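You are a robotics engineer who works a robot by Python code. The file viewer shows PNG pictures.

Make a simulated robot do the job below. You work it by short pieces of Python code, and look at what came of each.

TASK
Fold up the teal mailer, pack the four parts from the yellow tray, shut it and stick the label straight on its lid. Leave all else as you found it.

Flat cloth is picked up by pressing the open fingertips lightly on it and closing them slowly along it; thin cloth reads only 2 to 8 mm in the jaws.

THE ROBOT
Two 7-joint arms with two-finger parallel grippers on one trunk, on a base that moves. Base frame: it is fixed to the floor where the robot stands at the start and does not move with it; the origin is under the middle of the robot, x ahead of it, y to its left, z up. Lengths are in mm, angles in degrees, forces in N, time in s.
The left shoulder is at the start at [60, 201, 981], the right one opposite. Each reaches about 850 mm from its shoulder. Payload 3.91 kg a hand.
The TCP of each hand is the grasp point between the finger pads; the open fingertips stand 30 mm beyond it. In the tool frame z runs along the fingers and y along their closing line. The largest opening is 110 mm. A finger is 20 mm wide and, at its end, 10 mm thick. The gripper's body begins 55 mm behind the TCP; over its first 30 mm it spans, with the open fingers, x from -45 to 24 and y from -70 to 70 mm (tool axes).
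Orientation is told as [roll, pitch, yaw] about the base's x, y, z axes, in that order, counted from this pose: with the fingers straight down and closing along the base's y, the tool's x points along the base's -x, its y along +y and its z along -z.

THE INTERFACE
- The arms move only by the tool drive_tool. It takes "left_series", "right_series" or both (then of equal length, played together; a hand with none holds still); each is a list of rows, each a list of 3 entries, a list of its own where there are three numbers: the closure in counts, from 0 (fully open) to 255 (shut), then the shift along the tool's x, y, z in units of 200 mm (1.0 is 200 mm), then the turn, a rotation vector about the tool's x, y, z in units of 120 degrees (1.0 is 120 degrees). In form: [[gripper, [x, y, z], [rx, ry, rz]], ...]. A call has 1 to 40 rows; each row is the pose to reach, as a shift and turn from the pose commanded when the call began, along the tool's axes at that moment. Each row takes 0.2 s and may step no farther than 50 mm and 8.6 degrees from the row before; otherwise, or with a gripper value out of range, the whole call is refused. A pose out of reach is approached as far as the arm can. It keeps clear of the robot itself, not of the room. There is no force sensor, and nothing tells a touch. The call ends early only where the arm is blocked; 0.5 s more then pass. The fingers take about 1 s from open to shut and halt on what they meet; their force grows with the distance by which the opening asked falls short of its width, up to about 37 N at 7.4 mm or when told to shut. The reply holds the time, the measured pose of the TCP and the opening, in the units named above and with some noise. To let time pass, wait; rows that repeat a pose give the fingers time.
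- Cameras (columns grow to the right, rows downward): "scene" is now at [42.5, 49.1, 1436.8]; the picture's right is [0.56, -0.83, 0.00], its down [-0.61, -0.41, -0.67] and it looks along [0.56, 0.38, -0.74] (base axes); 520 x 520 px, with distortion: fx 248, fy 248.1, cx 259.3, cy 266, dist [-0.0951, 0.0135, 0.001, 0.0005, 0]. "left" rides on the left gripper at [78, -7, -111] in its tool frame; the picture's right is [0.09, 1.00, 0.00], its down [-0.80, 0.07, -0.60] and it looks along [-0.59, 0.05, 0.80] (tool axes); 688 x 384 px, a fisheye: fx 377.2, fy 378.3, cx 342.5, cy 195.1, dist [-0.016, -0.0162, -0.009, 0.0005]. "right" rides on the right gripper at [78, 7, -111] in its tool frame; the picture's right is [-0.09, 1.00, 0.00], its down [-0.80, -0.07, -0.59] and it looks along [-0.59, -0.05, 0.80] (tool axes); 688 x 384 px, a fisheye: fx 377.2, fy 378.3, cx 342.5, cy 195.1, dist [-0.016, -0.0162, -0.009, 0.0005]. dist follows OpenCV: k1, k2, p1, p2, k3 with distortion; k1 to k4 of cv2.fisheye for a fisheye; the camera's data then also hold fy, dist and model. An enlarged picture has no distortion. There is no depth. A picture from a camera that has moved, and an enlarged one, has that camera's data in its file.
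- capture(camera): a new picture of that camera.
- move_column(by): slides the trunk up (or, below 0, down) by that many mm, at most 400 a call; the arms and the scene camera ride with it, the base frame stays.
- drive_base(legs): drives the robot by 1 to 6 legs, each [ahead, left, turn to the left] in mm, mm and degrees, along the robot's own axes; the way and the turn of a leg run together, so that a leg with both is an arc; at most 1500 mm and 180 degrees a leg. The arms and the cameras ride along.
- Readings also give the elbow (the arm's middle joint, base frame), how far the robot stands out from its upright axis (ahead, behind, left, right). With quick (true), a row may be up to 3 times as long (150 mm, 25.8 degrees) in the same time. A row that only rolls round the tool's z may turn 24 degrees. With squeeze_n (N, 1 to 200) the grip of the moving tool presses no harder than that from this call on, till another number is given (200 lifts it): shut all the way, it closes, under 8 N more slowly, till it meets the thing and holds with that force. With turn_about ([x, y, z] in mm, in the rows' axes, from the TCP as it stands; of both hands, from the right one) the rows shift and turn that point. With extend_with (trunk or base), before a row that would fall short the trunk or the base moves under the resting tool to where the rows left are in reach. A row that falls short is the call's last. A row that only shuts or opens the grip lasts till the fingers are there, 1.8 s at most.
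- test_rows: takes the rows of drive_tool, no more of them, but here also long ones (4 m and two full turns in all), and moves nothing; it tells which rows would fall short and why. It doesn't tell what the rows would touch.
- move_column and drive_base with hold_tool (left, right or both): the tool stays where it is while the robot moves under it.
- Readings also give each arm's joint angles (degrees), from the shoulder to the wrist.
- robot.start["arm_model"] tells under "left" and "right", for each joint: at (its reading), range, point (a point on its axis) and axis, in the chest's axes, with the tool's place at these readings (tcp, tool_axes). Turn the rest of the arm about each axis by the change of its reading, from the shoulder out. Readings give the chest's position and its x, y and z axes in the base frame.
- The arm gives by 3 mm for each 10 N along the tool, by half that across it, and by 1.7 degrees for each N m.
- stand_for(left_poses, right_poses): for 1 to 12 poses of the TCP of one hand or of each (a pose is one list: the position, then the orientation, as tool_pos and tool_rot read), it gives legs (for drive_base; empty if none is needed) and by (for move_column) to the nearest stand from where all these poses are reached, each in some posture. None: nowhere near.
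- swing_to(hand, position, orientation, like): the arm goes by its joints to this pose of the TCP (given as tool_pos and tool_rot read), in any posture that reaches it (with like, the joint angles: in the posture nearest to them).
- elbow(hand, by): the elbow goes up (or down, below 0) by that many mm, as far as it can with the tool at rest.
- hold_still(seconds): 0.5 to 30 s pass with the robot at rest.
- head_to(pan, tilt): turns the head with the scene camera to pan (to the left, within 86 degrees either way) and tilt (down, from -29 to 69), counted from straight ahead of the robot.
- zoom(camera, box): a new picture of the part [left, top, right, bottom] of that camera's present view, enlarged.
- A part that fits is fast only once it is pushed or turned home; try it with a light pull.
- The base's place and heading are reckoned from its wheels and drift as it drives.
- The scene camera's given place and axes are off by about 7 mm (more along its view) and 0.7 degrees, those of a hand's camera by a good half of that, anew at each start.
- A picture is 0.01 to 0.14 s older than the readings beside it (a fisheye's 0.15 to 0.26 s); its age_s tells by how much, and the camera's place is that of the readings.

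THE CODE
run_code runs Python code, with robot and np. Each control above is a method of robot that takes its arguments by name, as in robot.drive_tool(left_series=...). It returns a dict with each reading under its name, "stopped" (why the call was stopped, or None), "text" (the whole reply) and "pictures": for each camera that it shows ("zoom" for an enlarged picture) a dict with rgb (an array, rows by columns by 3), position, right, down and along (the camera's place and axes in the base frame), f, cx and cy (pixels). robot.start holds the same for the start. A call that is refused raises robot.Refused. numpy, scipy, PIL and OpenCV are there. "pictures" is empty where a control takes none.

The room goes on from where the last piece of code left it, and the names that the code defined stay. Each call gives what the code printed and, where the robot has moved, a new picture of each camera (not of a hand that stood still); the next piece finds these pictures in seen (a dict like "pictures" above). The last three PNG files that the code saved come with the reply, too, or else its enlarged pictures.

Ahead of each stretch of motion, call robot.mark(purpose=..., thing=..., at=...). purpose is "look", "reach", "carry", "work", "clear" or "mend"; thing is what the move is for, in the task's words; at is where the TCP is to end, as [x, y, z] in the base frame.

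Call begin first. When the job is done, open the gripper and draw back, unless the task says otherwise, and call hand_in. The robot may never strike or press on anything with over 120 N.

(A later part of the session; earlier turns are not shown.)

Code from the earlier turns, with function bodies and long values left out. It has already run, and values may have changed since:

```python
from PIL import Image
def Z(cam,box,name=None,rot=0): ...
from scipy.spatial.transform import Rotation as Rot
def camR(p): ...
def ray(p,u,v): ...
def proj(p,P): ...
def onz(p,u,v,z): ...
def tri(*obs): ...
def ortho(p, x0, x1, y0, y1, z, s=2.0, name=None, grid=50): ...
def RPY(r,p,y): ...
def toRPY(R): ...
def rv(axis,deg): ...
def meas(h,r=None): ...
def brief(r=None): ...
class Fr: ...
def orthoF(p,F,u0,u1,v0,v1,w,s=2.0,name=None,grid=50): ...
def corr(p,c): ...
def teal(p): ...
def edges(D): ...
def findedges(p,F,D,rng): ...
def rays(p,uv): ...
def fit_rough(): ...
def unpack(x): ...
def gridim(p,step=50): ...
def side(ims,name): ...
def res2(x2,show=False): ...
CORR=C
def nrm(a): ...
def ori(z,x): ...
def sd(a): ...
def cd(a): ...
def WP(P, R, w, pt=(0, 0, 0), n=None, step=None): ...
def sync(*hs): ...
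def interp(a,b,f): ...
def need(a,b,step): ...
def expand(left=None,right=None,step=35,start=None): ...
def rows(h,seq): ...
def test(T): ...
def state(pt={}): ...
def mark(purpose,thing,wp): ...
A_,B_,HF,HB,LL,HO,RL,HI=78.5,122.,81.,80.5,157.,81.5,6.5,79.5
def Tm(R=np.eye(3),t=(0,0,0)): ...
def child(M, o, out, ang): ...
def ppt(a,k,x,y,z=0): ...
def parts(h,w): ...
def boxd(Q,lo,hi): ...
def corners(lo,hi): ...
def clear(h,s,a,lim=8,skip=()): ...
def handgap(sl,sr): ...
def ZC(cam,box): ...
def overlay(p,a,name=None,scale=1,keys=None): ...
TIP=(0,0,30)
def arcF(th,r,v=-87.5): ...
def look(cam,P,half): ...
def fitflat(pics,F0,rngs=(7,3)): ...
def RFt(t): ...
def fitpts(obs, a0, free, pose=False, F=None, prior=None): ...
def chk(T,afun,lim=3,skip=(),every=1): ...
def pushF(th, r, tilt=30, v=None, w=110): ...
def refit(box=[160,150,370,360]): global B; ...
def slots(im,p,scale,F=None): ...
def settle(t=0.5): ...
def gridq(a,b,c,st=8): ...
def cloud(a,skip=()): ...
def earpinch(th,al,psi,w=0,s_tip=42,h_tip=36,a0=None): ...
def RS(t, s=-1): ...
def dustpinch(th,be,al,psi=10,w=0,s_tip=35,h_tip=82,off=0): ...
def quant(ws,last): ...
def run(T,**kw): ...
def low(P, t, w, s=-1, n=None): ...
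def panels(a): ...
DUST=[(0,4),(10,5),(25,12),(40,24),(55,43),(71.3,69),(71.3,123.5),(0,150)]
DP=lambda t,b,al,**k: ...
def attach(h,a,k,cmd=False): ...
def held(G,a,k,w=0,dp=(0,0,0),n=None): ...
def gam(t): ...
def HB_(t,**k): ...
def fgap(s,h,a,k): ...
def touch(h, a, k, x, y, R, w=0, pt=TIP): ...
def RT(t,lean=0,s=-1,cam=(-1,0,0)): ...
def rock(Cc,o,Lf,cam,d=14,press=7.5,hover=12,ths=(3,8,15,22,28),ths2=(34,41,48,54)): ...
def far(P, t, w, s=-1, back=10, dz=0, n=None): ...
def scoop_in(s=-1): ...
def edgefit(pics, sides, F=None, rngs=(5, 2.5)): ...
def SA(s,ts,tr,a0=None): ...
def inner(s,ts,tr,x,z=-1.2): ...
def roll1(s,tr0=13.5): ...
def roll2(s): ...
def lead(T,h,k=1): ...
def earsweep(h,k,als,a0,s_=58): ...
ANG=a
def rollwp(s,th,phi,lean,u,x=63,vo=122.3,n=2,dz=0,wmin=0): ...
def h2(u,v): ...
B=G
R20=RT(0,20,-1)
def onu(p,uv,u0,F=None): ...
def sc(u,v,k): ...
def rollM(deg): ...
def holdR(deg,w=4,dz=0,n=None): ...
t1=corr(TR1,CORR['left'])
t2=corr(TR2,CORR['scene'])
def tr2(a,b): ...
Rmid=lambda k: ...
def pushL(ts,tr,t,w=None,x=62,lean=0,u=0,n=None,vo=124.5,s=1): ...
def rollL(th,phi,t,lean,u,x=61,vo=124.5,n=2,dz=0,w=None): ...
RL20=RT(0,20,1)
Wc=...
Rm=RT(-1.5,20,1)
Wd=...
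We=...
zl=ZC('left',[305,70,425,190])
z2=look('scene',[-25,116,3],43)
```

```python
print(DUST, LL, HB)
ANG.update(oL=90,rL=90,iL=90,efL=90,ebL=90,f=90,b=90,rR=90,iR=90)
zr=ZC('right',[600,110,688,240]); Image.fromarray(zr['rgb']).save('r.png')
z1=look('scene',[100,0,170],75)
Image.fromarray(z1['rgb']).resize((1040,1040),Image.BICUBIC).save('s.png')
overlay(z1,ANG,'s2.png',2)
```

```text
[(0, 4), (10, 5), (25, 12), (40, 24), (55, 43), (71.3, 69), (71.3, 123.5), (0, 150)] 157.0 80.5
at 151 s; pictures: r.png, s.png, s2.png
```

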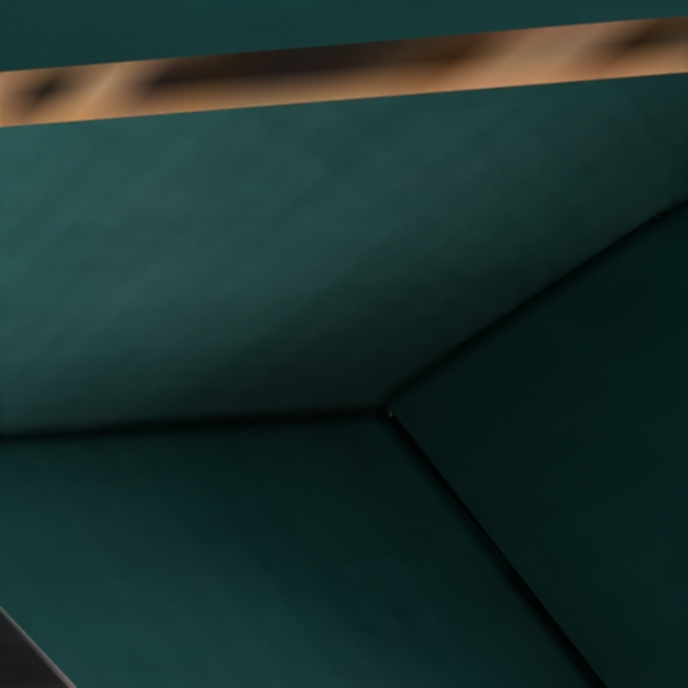

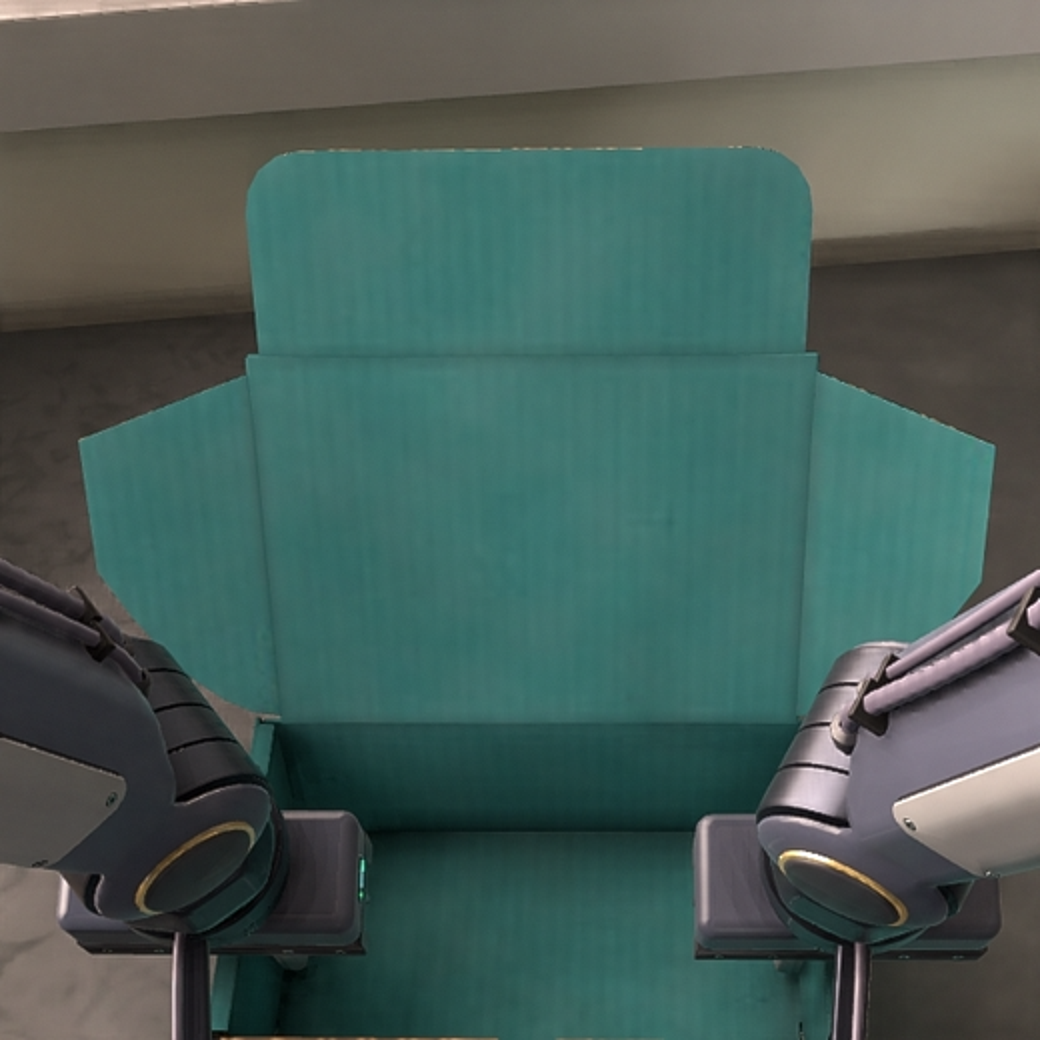

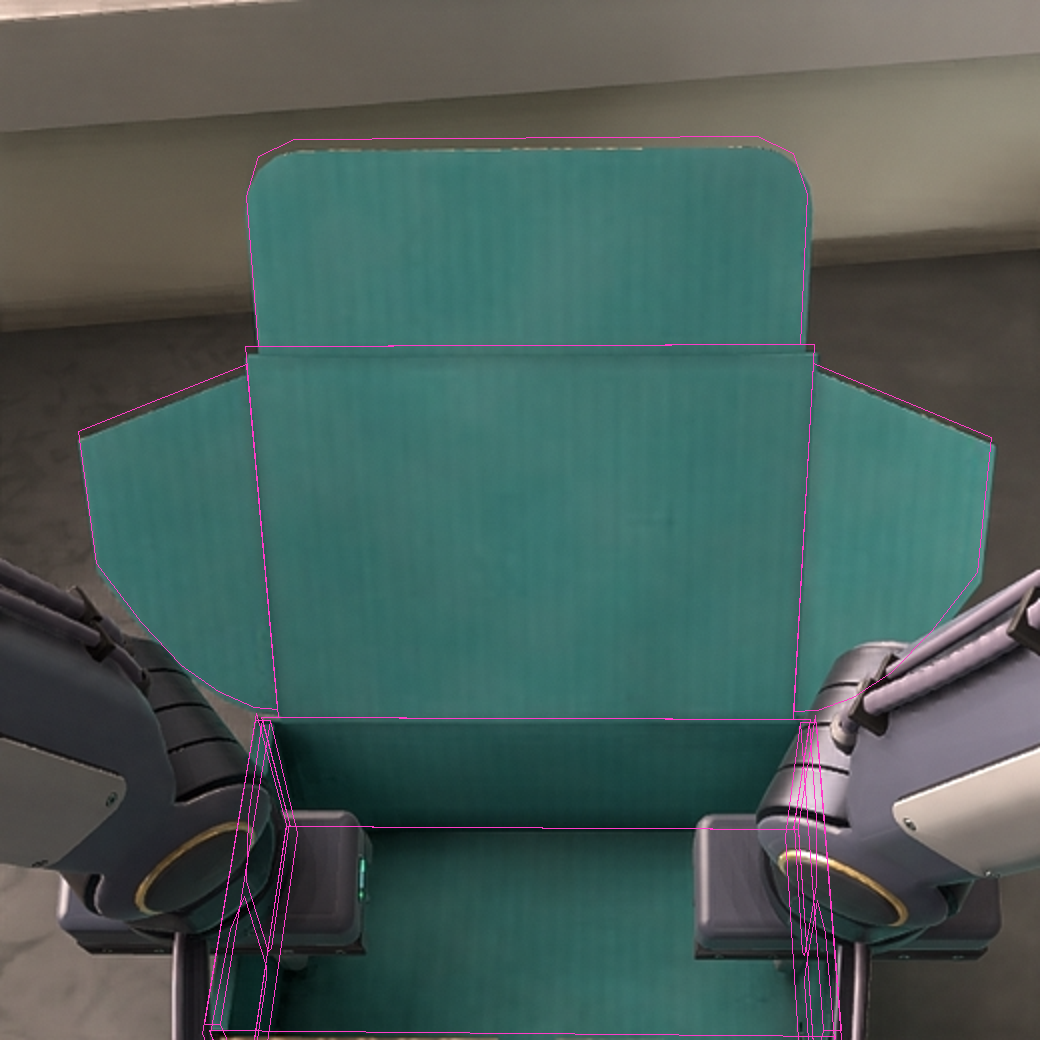

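```python
B=Fr(*B.w([-1.5,-1.0,0]),B.yaw)
def AL(beta,al=0,ar=None,tk=0): return dict(ANG,lid=90-beta,dL=al,dR=al if ar is None else ar,tuck=tk)
def flapWP(s,beta,alpha,w,tilt=0,h=108,x=52,off=0,n=None):
    M=panels(AL(beta,alpha))['dL' if s>0 else 'dR'][0]
    hd=-s*M[:3,1]; z=-(hd*cd(tilt)+M[:3,2]*sd(tilt))
    return WP((M@[x,-s*h,off,1])[:3],ori(z,M[:3,0]),w,TIP,n=n)
PRt=lambda w_,op:WP([-2.5,-120,w_],R20,op,(8,0,30))
for bt in(119,):
  for tilt in(0,10,15,20):
    W=[PRt(110,22),flapWP(-1,bt,10,45,tilt,h=160),flapWP(-1,bt,10,45,tilt)]
    print(bt,tilt,end=' '); test(expand(right=W))
def seq(s,bend):
    return [flapWP(s,100,0,0,h=160),flapWP(s,100,0,0)]+[flapWP(s,b_,a_,0) for b_,a_ in((97,23),(92,46),(86,69),(78,92),(65,92),(55,92),(bend,92))]
for bend in(50,42):
    WLx=[WP([-2.5,120,110],RL20,22,(8,0,30))]+seq(1,bend); WRx=[PRt(110,22)]+seq(-1,bend)
    Tx=expand(left=WLx,right=WRx); r=test(Tx)
print(r.keys())
```

```text
119 0 test: 18 rows; right hand would fall short: row 15, 16, 17, 18 (row 15: joint 6 at its end (1 is at the shoulder); short by 15.0 mm and 7.0 degrees; the last pose is in reach with the trunk moved by 50.0 mm; with extend_with the robot looks for a place from which the rows are in reach)
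119 10 test: 18 rows; right hand would fall short: row 16 (row 16: joint 6 at its end (1 is at the shoulder); short by 11.0 mm and 5.0 degrees; another posture of the arm reaches the last pose; with extend_with the robot looks for a place from which the rows are in reach)
119 15 test: 17 rows; every row is in reach
119 20 test: 17 rows; every row is in reach
test: 36 rows; every row is in reach
test: 37 rows; every row is in reach
dict_keys(['stopped', 'text', 'every row is in reach', 'pictures'])
at 151 s; pictures: scene
```

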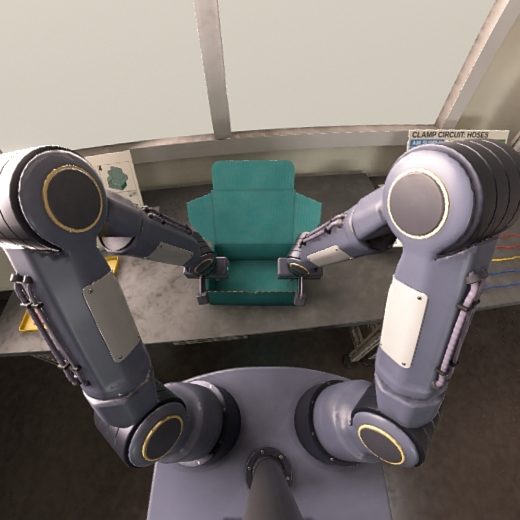

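```python
pre=flapWP(-1,119,10,50,19,h=158)
Rpre=B.R.T@pre['R']
Rk=lambda Ra,Rb,k: Rot.from_rotvec(k*Rot.from_matrix(Rb@Ra.T).as_rotvec()).as_matrix()@Ra
WRa=[WP([-1.5,-120.3,8],R20,22,(8,0,30),n=2),WP([-2,-120.3,30],R20,22,(8,0,30),n=2),WP([0,-120.3,102],Rk(R20,Rpre,.0),22,(8,0,30)),WP([60,-150,205],Rk(R20,Rpre,.62),45,TIP),pre]
WLa=[WP([-1,119.9,4],RL20,4,(8,0,30),n=2)]
T=expand(left=WLa,right=WRa); test(T)
chk({'right':T['right'][6:]},AL(119,0,10),8); print('--');chk({'right':T['right'][6:]},AL(113,0,10),8)
print(B.l(pre['p']+pre['R']@pre['pt']))
```

```text
test: 19 rows; every row is in reach
--
right 9 [('f-', 'dR', 1.9)]
[ 147.2 -163.7  224.5]
at 151 s; pictures: scene
```

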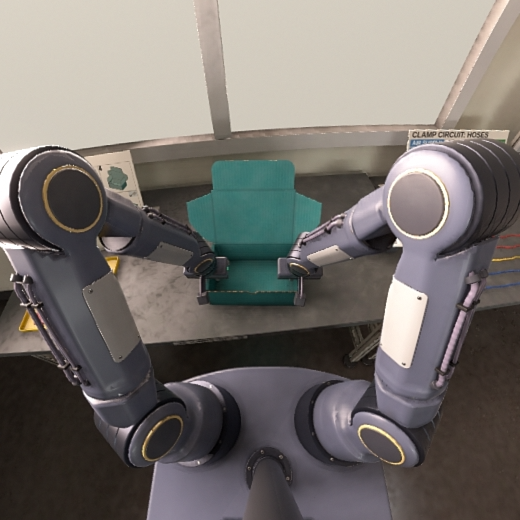

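```python
WRa[3]=WP([55,-155,218],Rk(R20,Rpre,.62),45,TIP)
T=expand(left=WLa,right=WRa)
chk({'right':T['right'][6:]},AL(113,0,10),8)
mark('reach','teal mailer: right dust flap',pre)
run(T); settle(); state()
pR=corr(robot.capture(camera='right')['pictures']['right'],CORR['right'])
overlay(pR,AL(119,0,10),'r.png',2,keys=['lid','tuck','dR','dL','b','rR','oR'])
z1=look('scene',[30,0,100],80)
overlay(z1,AL(119,0,10),'s.png',2)
z2=look('scene',[0,-100,30],35); Image.fromarray(z2['rgb']).resize((1040,1040),Image.BICUBIC).save('s2.png')
```

```text
t 155.8 stopped None chest z 981.4
  left pt [ -1.8 118.6   5.9] err [-0.5 -1.3  2. ] rot err [-0.1  0.7 -0.4] w 9.2 q [-29.  32. -22. 124. -47.  14.  51.]
  right pt [ 148.1 -163.4  224.4] err [ 1.   0.2 -0. ] rot err [ 0.2  0.1 -0.1] w 49.9 q [-15.  52.   4.  37. -22. 108. -64.]
at 156 s; pictures: scene, right, r.png, s.png, s2.png
```

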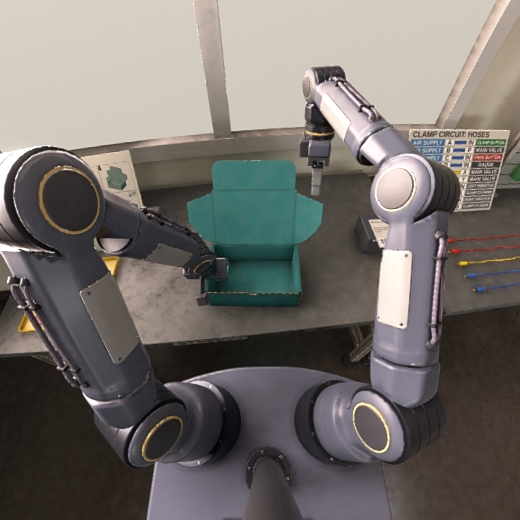

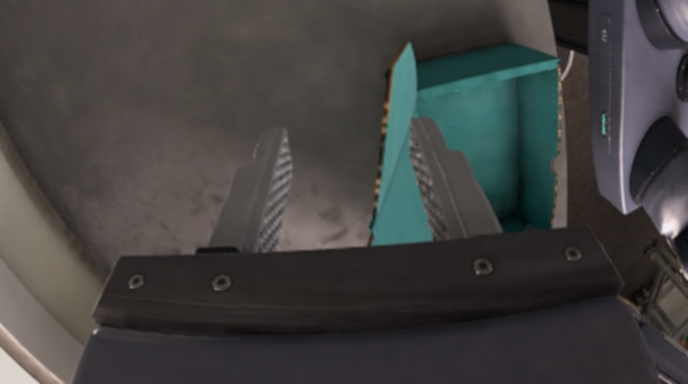

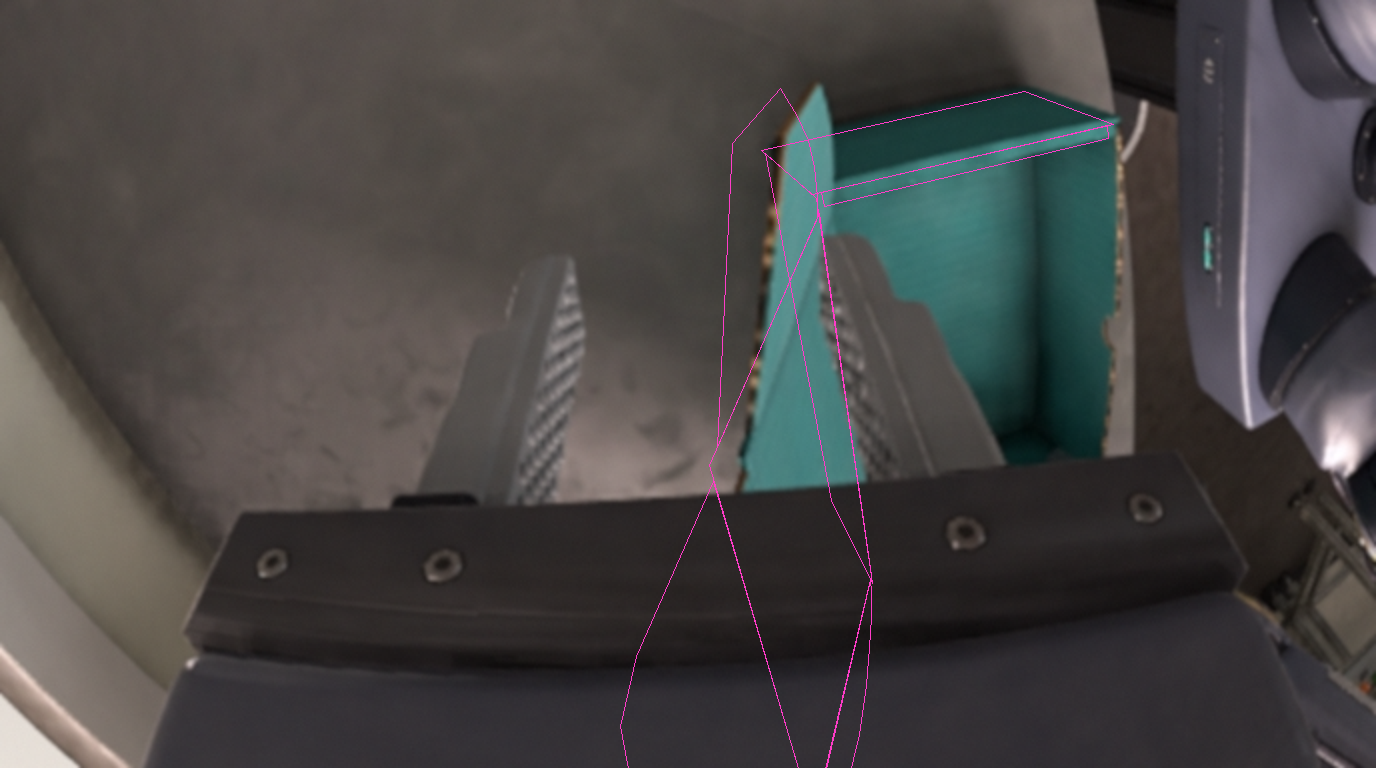

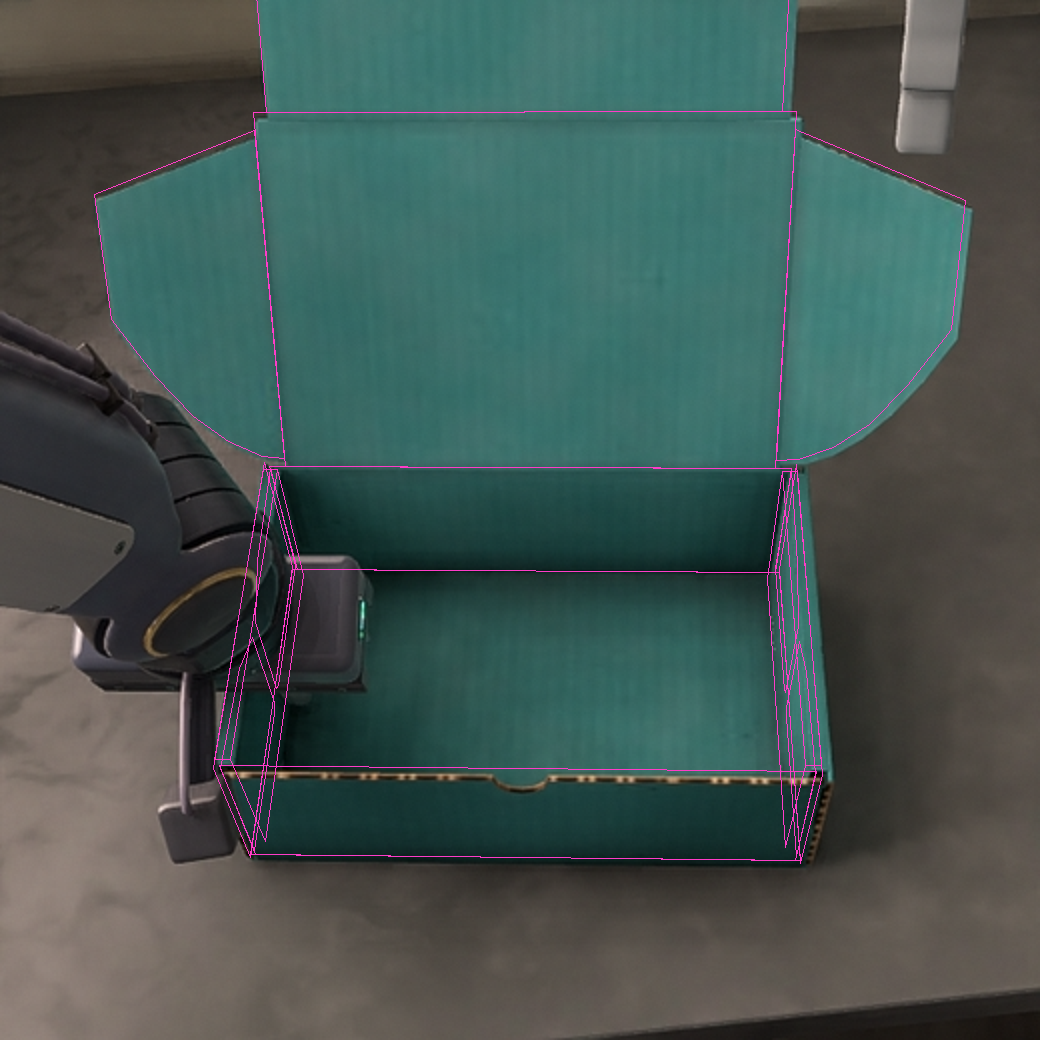

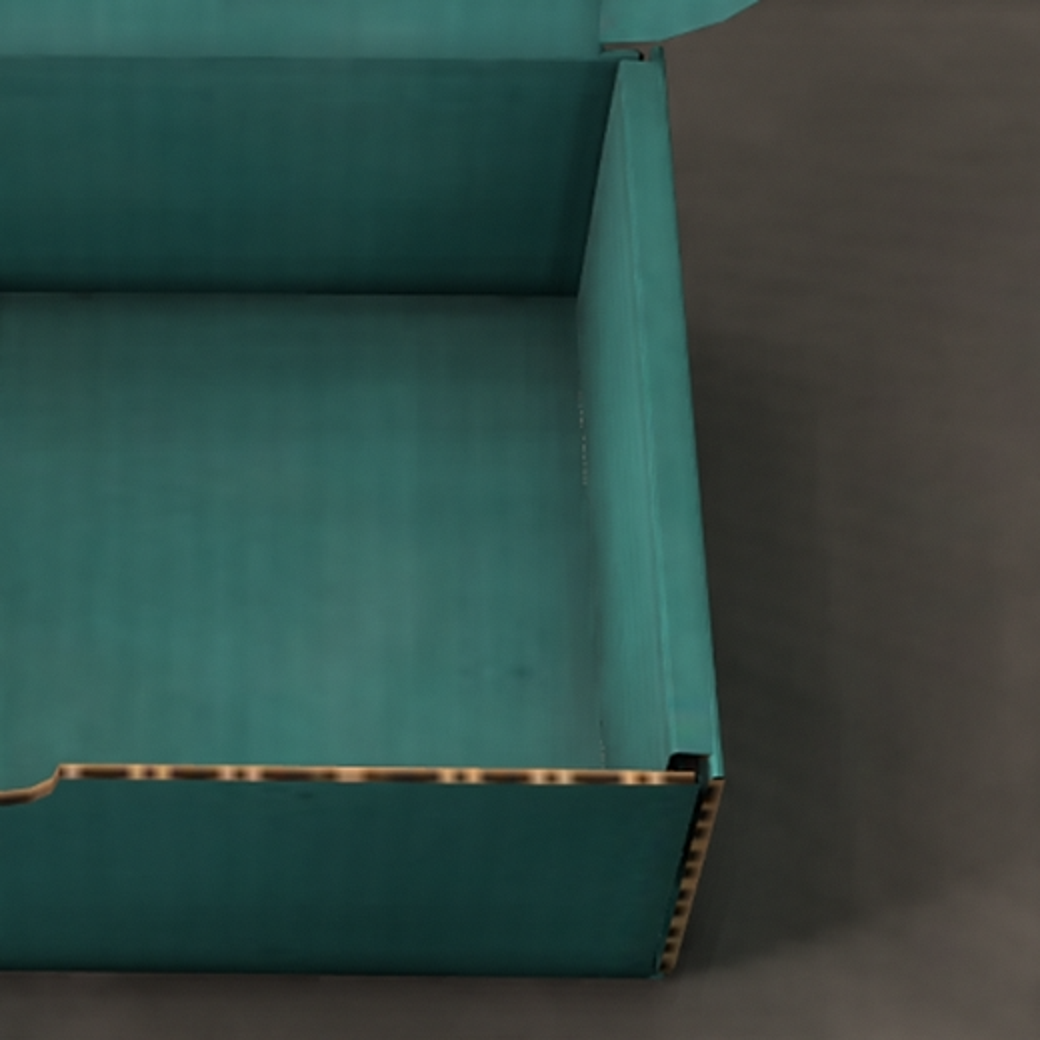

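```python
for n,a_,b_ in(('flap outer low',(821,85),(957,339)),('flap outer top',(786,135),(972,210)),('lid corner',(743,467),(801,118)),('wall front top',(1119,121),(831,780))):
    X,e=tri((pR,*h2(*a_)),(z1,*h2(*b_))); print(n,B.l(X),np.round(e,1))
obs=[(pR,h2(821,85),'dR',(71.3,68,0)),(pR,h2(786,135),'dR',(71.3,122,0)),(pR,h2(743,467),'lid',(155.5,-112.5,0)),(pR,h2(1119,121),'oR',(HO,-80,-1.2)),
(z1,h2(972,210),'dR',(71.3,122,1.2)),(z1,h2(957,339),'dR',(71.3,68,1.2)),(z1,h2(96,200),'dL',(71.3,-122,1.2)),(z1,h2(111,318),'dL',(71.3,-68,1.2)),(z1,h2(257,119),'lid',(155.5,112.5,0)),(z1,h2(801,118),'lid',(155.5,-112.5,0)),
(z1,h2(221,774),'f',(HF,-119.7,0)),(z1,h2(820,780),'f',(HF,119.7,0)),(z1,h2(253,858),'f',(0,-119.7,-1.2)),(z1,h2(806,864),'f',(0,119.7,-1.2))]
a2,G=fitpts(obs,AL(114,0,10),['lid','dR'],pose=True)
```

```text
flap outer low [  89.9 -182.3  153.8] [0.3 0.3]
flap outer top [ 115.6 -182.9  201.2] [0.1 0.1]
lid corner [ 146.4 -112.9  223.3] [0.8 0.8]
wall front top [ -83.  -124.4   84.1] [0.7 0.7]
{'lid': -27.3, 'dR': 16.2} pose [-1.  -1.  -0.2] res [-1.  -0.6  0.2 -0.2 -2.6 -3.1 -1.7 -0.3 -0.9  2.2 -0.9  1.8 -0.4  0.5  0.9  3.  -0.8  0.2  0.3  0.9  0.1 -2.9 -0.8 -2.1  1.7 -0.  -4.   0.9]
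at 156 s; pictures: none, as the robot has not moved
```

```python
B=G; ANG.update(lid=-27,dR=15.5,dL=0)
W=[flapWP(-1,117,15.5,36,17,h=135,off=0,n=2),flapWP(-1,117,15.5,26,17,h=108,off=-2,n=2),flapWP(-1,108,15.5,12,8,n=2),flapWP(-1,101,15.5,0,0,n=2),flapWP(-1,101,15.5,0,0,n=1)]
T=expand(right=W); test(T); chk({'right':T['right'][:4]},AL(117,0,15.5),4)
mark('work','teal mailer: take hold of the right dust flap and raise the lid',W[-1])
run(T); settle(); state()
pR=corr(robot.capture(camera='right')['pictures']['right'],CORR['right'])
overlay(pR,AL(101,0,15.5),'r.png',2,keys=['lid','tuck','dR','dL','b','rR','oR'])
z1=look('scene',[30,0,100],80)
overlay(z1,AL(101,0,15.5),'s.png',2)
```

```text
test: 9 rows; every row is in reach
t 158.6 stopped None chest z 981.4
  left pt [ -1.1 118.9   6.4] err [-0.4 -2.   2.4] rot err [-0.   0.5 -0.2] w 9.2 q [-30.  32. -23. 124. -47.  14.  52.]
  right pt [  85.1 -164.4  189.6] err [-0.2 -1.6 -1. ] rot err [-0.4  0.3  0.1] w 2.1 q [-14.  39.   4.  66. -18.  93. -52.]
at 159 s; pictures: scene, right, r.png, s.png
```

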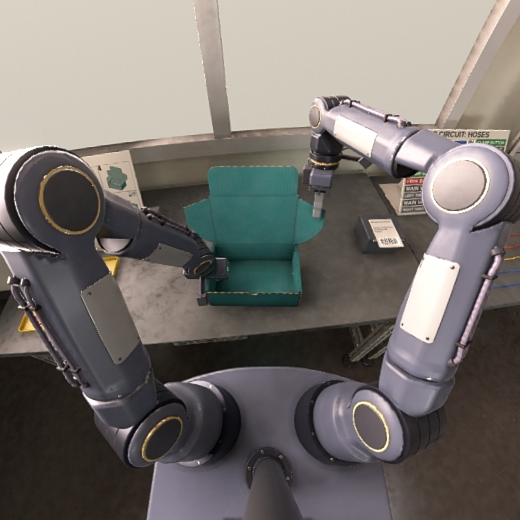

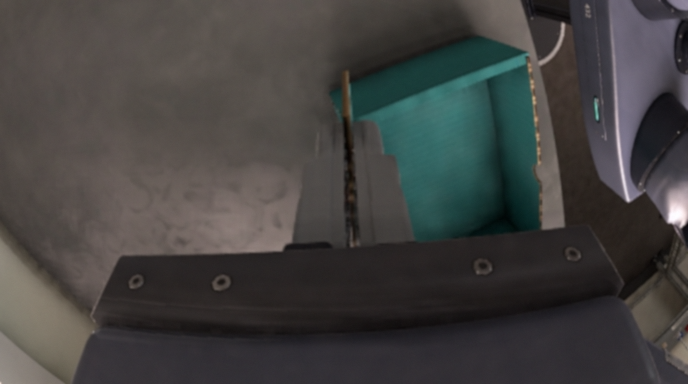

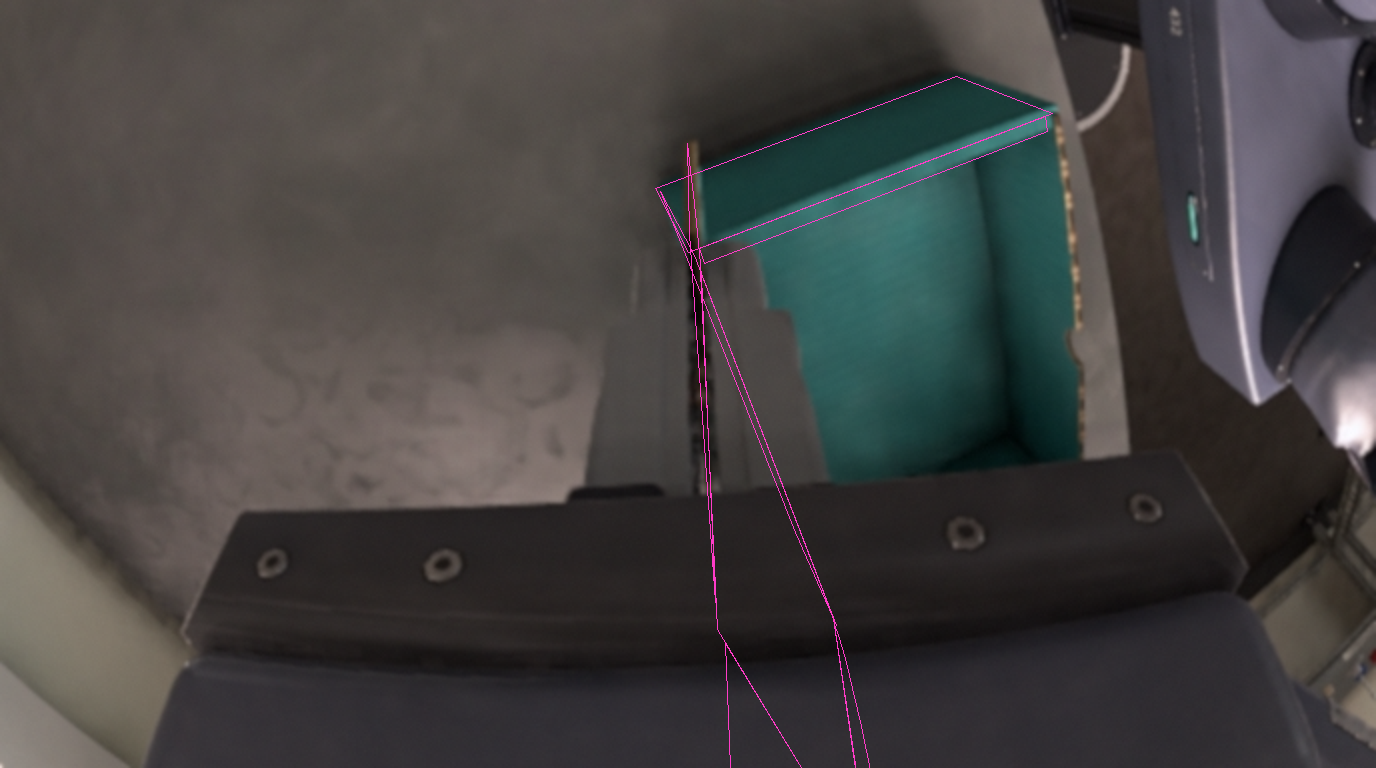

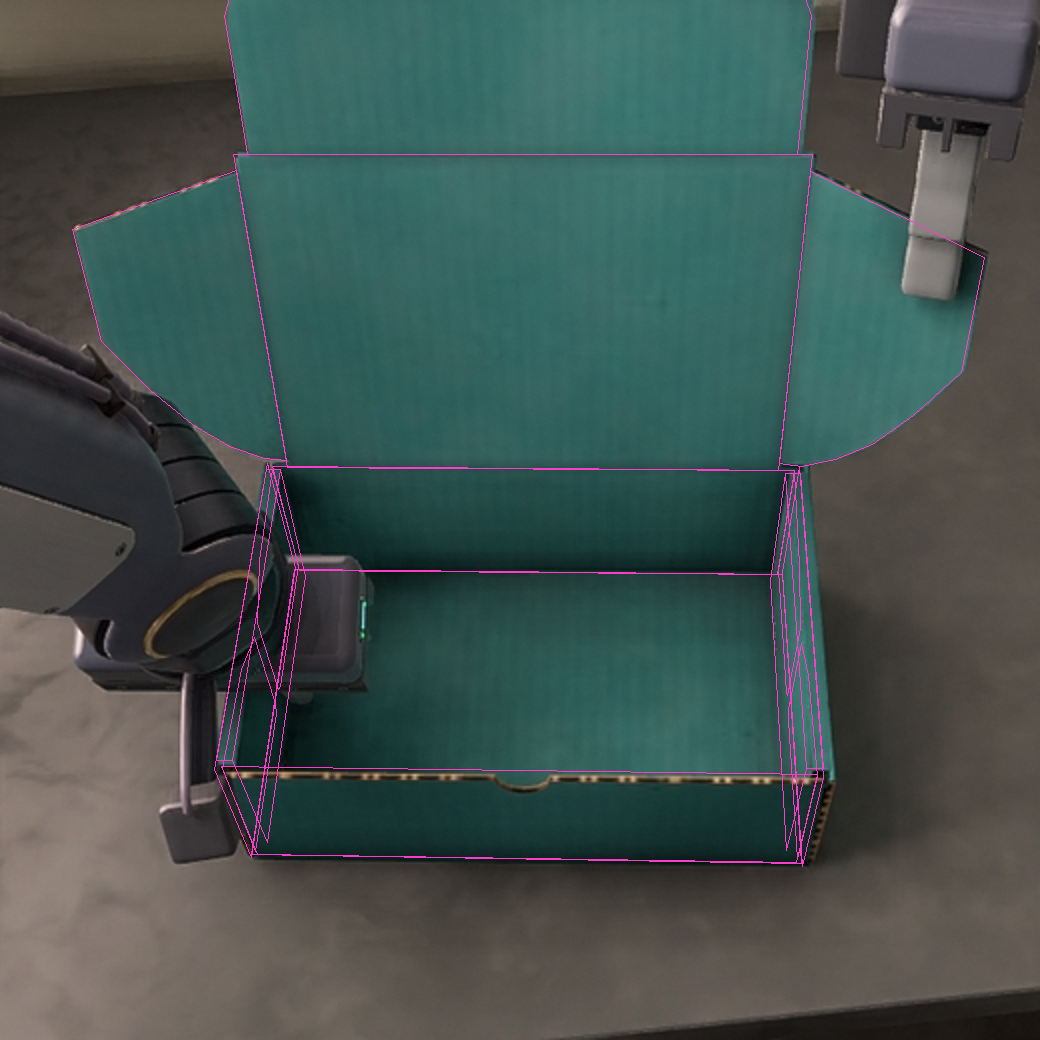

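```python
ANG.update(lid=-11)
def WB(P,yaw,w,n=None,lean=0):
    R=ori([cd(yaw)*sd(lean),sd(yaw)*sd(lean),-cd(lean)],[-cd(yaw),-sd(yaw),0]); P=np.array([P[0],P[1],780.7+P[2]])
    return dict(p=P-R@np.array(TIP,float),R=R,w=w,pt=np.array(TIP,float),n=n,step=None)
def quad(p,pts,wz):
    Q=np.array([onz(p,*h2(*q),780.7+wz) for q in pts])[:,:2]; c=Q.mean(0); e1=(Q[1]-Q[0]+Q[2]-Q[3])/2; e2=(Q[3]-Q[0]+Q[2]-Q[1])/2
    print('centre',c,'L1 %.1f yaw %.1f  L2 %.1f yaw %.1f'%(np.linalg.norm(e1),np.degrees(np.arctan2(e1[1],e1[0])),np.linalg.norm(e2),np.degrees(np.arctan2(e2[1],e2[0])))); return c
cK=quad(t1,[(240,603),(137,852),(286,909),(406,680)],12)
cR=quad(t1,[(676,384),(660,584),(936,560),(992,358)],11)
cS=quad(t1,[(437,840),(453,973),(550,957),(542,820)],16)
cP=quad(t1,[(693,697),(742,944),(915,885),(901,628)],3.5)
PARTS={'keypad':(cK,-13.4,49),'sensor':(cS,16,30),'reflector':(cR,14,70),'board':(cP,31,53)}
Wout=[WP([-1,119,8],RL20,22,(8,0,30),n=2),WP([-1,119,30],RL20,22,(8,0,30),n=2),WP([0,119,102],RL20,22,(8,0,30))]
for k,(c,y,wd) in PARTS.items():
    print(k,end=' '); test(expand(left=Wout+[WB([*c,90],y,wd+16),WB([*c,4],y,wd+16)]))
```

```text
centre [452.9 963. ] L1 78.5 yaw -13.4  L2 49.3 yaw 75.3
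centre [ 356.8 1080.7] L1 44.7 yaw 16.7  L2 69.8 yaw 103.8
centre [ 481.5 1039.4] L1 48.7 yaw 22.0  L2 30.3 yaw 111.4
centre [ 439.1 1126.1] L1 88.6 yaw 33.0  L2 53.6 yaw 122.0
keypad test: 21 rows; every row is in reach
sensor test: 23 rows; every row is in reach
reflector test: 25 rows; every row is in reach
board test: 26 rows; every row is in reach
at 159 s; pictures: scene
```

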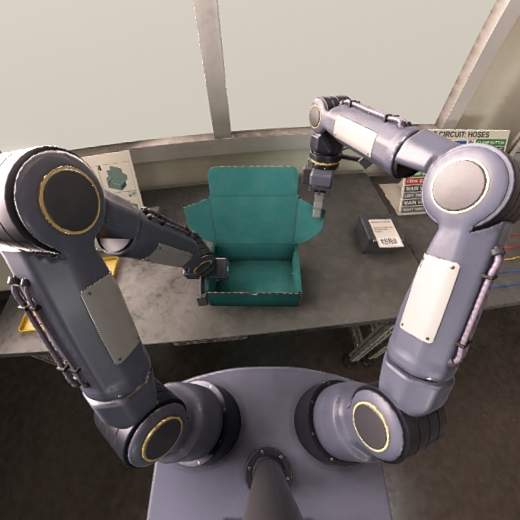

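```python
hov=WB([*cK,62],-13.4,66)
Rh=B.R.T@hov['R']
W=[WP([-0.5,119,8],RL20,22,(8,0,30),n=2),WP([-1,119,30],RL20,22,(8,0,30),n=2),WP([-2,119,96],Rk(RL20,Rh,.25),22,(8,0,30)),WP([-10,165,112],Rk(RL20,Rh,.4),30,TIP),WP([-40,420,90],Rh,66,TIP,step=45),hov]
T=expand(left=W); chk({'left':T['left'][6:]},AL(101,0,15.5),8)
mark('reach','keypad in the yellow tray',WB([*cK,4],-13.4,66))
run(T); settle(); state()
pL=corr(robot.capture(camera='left')['pictures']['left'],CORR['left'])
Image.fromarray(pL['rgb']).resize((1376,768),Image.BICUBIC).save('l.png')
z2=look('scene',[0,100,30],35); Image.fromarray(z2['rgb']).resize((1040,1040),Image.BICUBIC).save('s2.png')
z1=look('scene',[30,0,100],80)
overlay(z1,AL(101,0,15.5),'s.png',2)
```

```text
t 163.0 stopped None chest z 981.7
  left pt [-44.4 490.   61.3] err [ 1.   0.3 -0.7] rot err [-0.3 -0.  -0.2] w 66.0 q [ 26.  24. -17.  87.  -9.  57. -55.]
  right pt [  86.2 -161.4  190. ] err [ 0.8  1.5 -0.6] rot err [-0.4  0.1  0.2] w 2.1 q [-14.  39.   4.  66. -18.  92. -52.]
at 163 s; pictures: scene, left, l.png, s2.png, s.png
```

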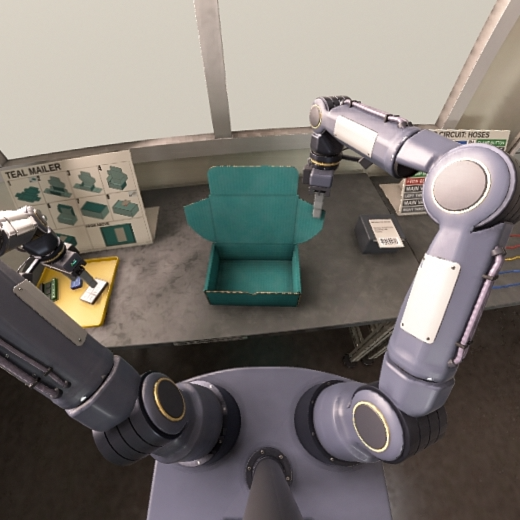

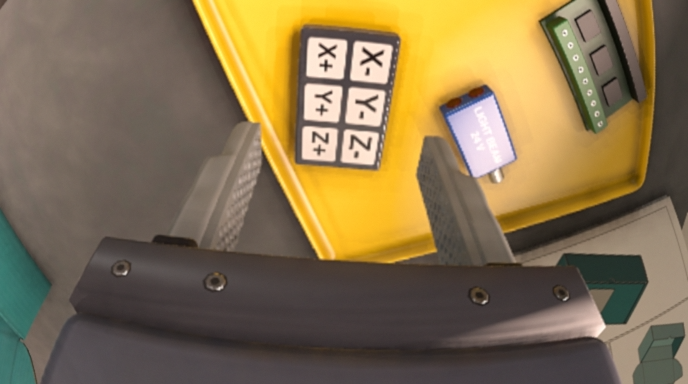

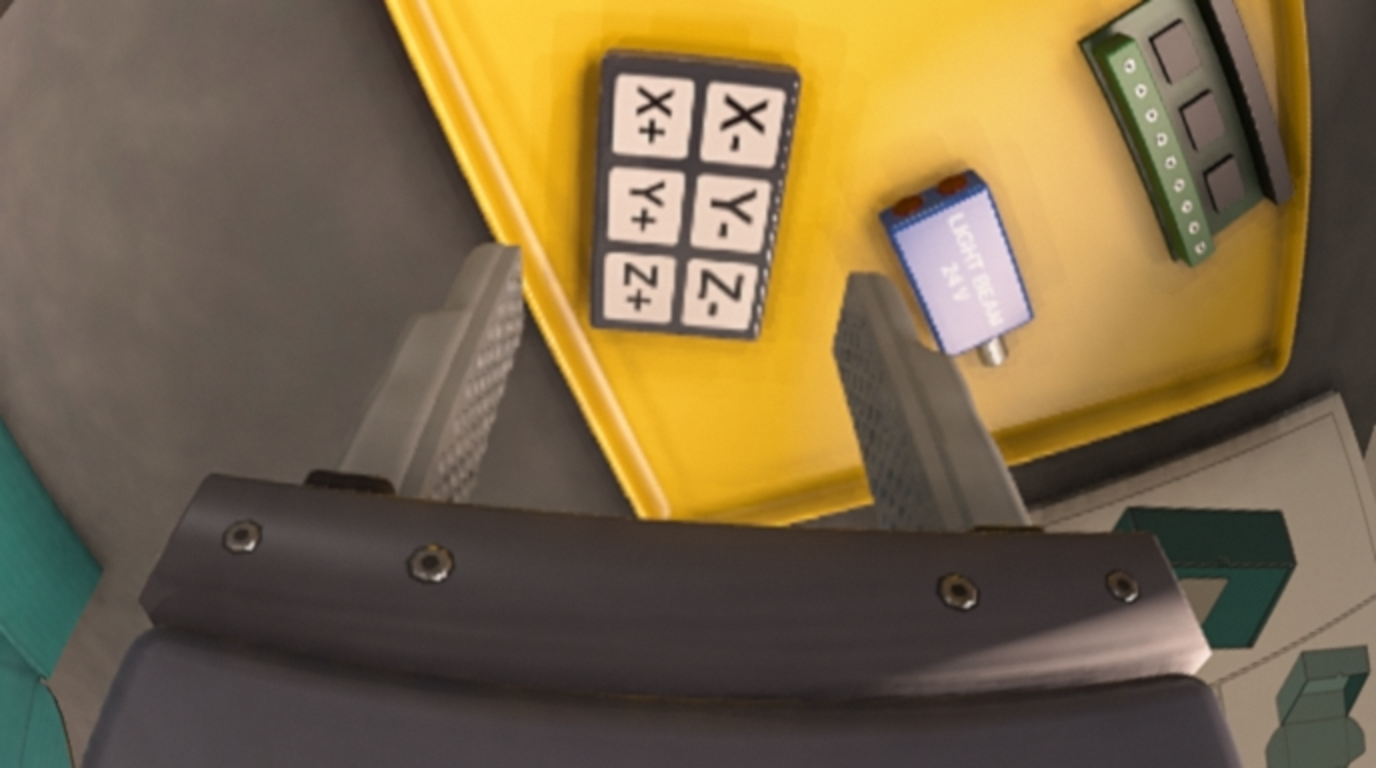

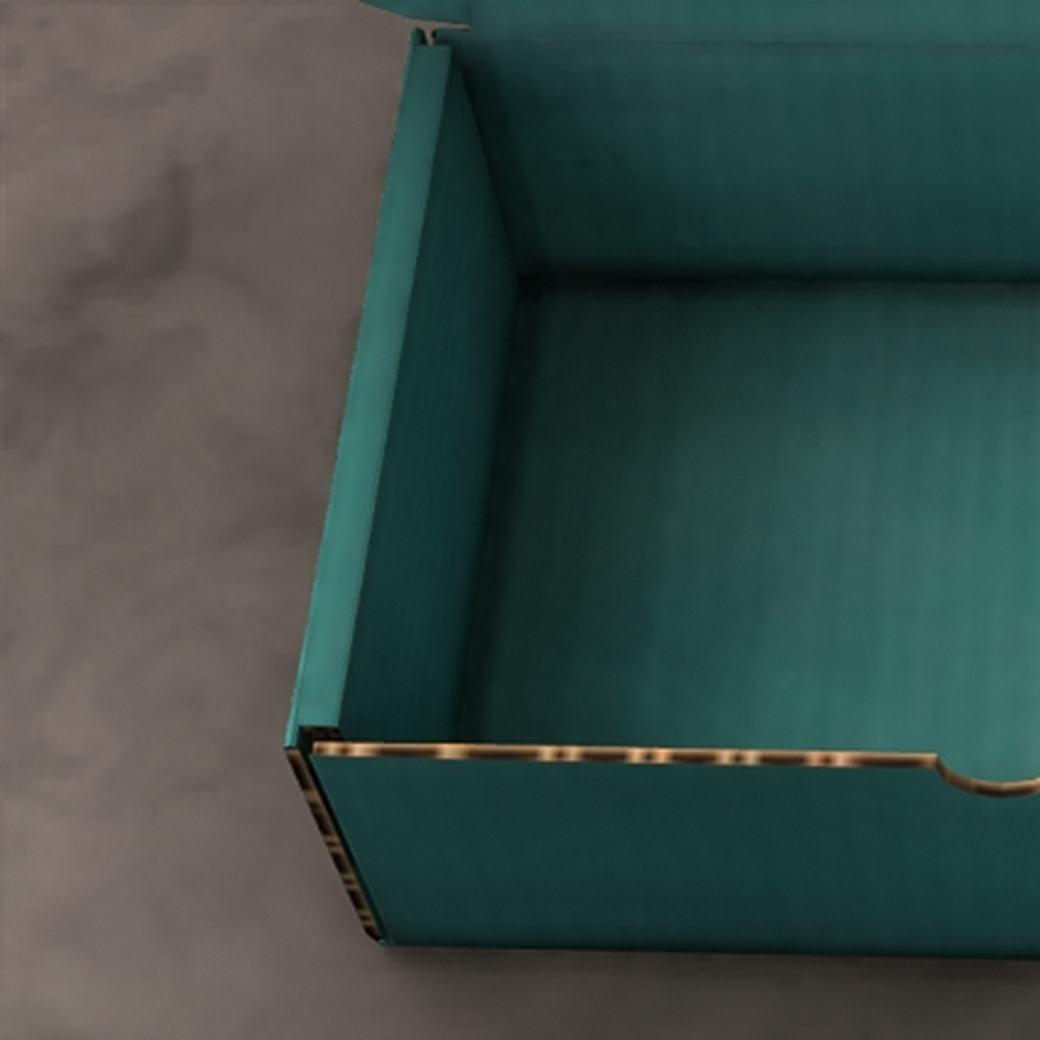

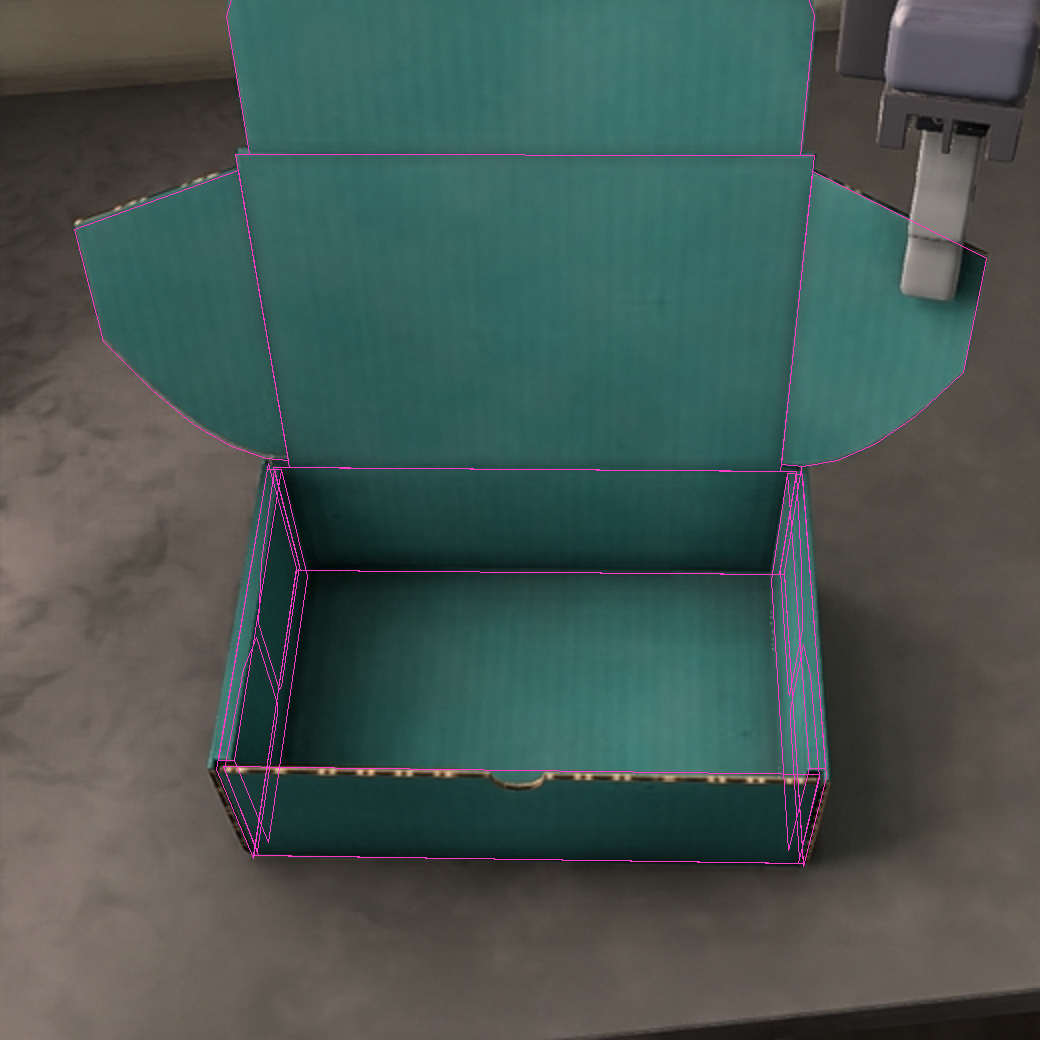

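```python
def tr3(a,b,c=None):
    o=[(t1,*h2(*a)),(pL,*h2(*b))]+([(t2,*h2(*c))] if c else []); X,e=tri(*o); return X-[0,0,780.7],np.round(e,1)
for n,a_,b_,c_ in(('key X+',(240,603),(607,56),(752,615)),('key X-',(406,680),(801,76),(641,581)),('key Z-',(286,909),(757,340),(785,408)),('key Z+',(137,852),(591,325),(891,438)),
  ('blue nR top',(437,840),(889,231),(638,472)),('blue nL top',(542,820),(988,190),(559,487)),('blue fL top',(550,957),(1033,317),None),('blue fR top',(453,973),(948,355),None),('blue nR bottom',(430,824),(879,214),None),
  ('pcb nR',(693,697),(1079,42),(442,589)),('hole1',(738,734),(1130,66),(395,566)),('hole9',(761,929),(1201,248),(398,425)),('hdr far top L',(918,897),(1293,197),(266,460))):
    print(n,*tr3(a_,b_,c_))
cK=quad(pL,[(607,56),(591,325),(757,340),(801,76)],12)
cS=quad(pL,[(889,231),(948,355),(1033,317),(988,190)],16)
zk=ZC('left',[400,0,688,220]); Image.fromarray(zk['rgb']).resize((1032,1032),Image.BICUBIC).save('l.png')
```

```text
key X+ [409.4 948.1  12. ] [1.  0.1 0.8]
key X- [420.9 995.4  12.5] [0.3 0.5 0.3]
key Z- [496.1 976.5  13.9] [1.  1.  0.6]
key Z+ [484.9 929.2  13.3] [1.  0.6 0.4]
blue nR top [ 463.2 1015.    18.5] [0.5 1.1 1.2]
blue nL top [ 455.1 1044.5   15. ] [1.3 1.  0.3]
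blue fL top [ 502.7 1065.1    9.1] [0.7 0.7]
blue fR top [ 511.6 1035.2   12.3] [0.5 0.5]
blue nR bottom [ 458.3 1011.7   19.7] [0.2 0.2]
pcb nR [ 416.9 1079.     1.1] [0.9 0.4 0.7]
hole1 [ 421.  1090.5   12.1] [0.2 0.5 0.3]
hole9 [ 480.2 1126.    11.8] [0.2 0.6 0.5]
hdr far top L [ 462.9 1170.5    9.4] [0.3 0.9 0.5]
centre [453.7 961.8] L1 79.0 yaw -14.3  L2 48.8 yaw 75.8
centre [ 482.  1038.4] L1 46.4 yaw 22.7  L2 29.8 yaw 109.8
at 163 s; pictures: l.png
```

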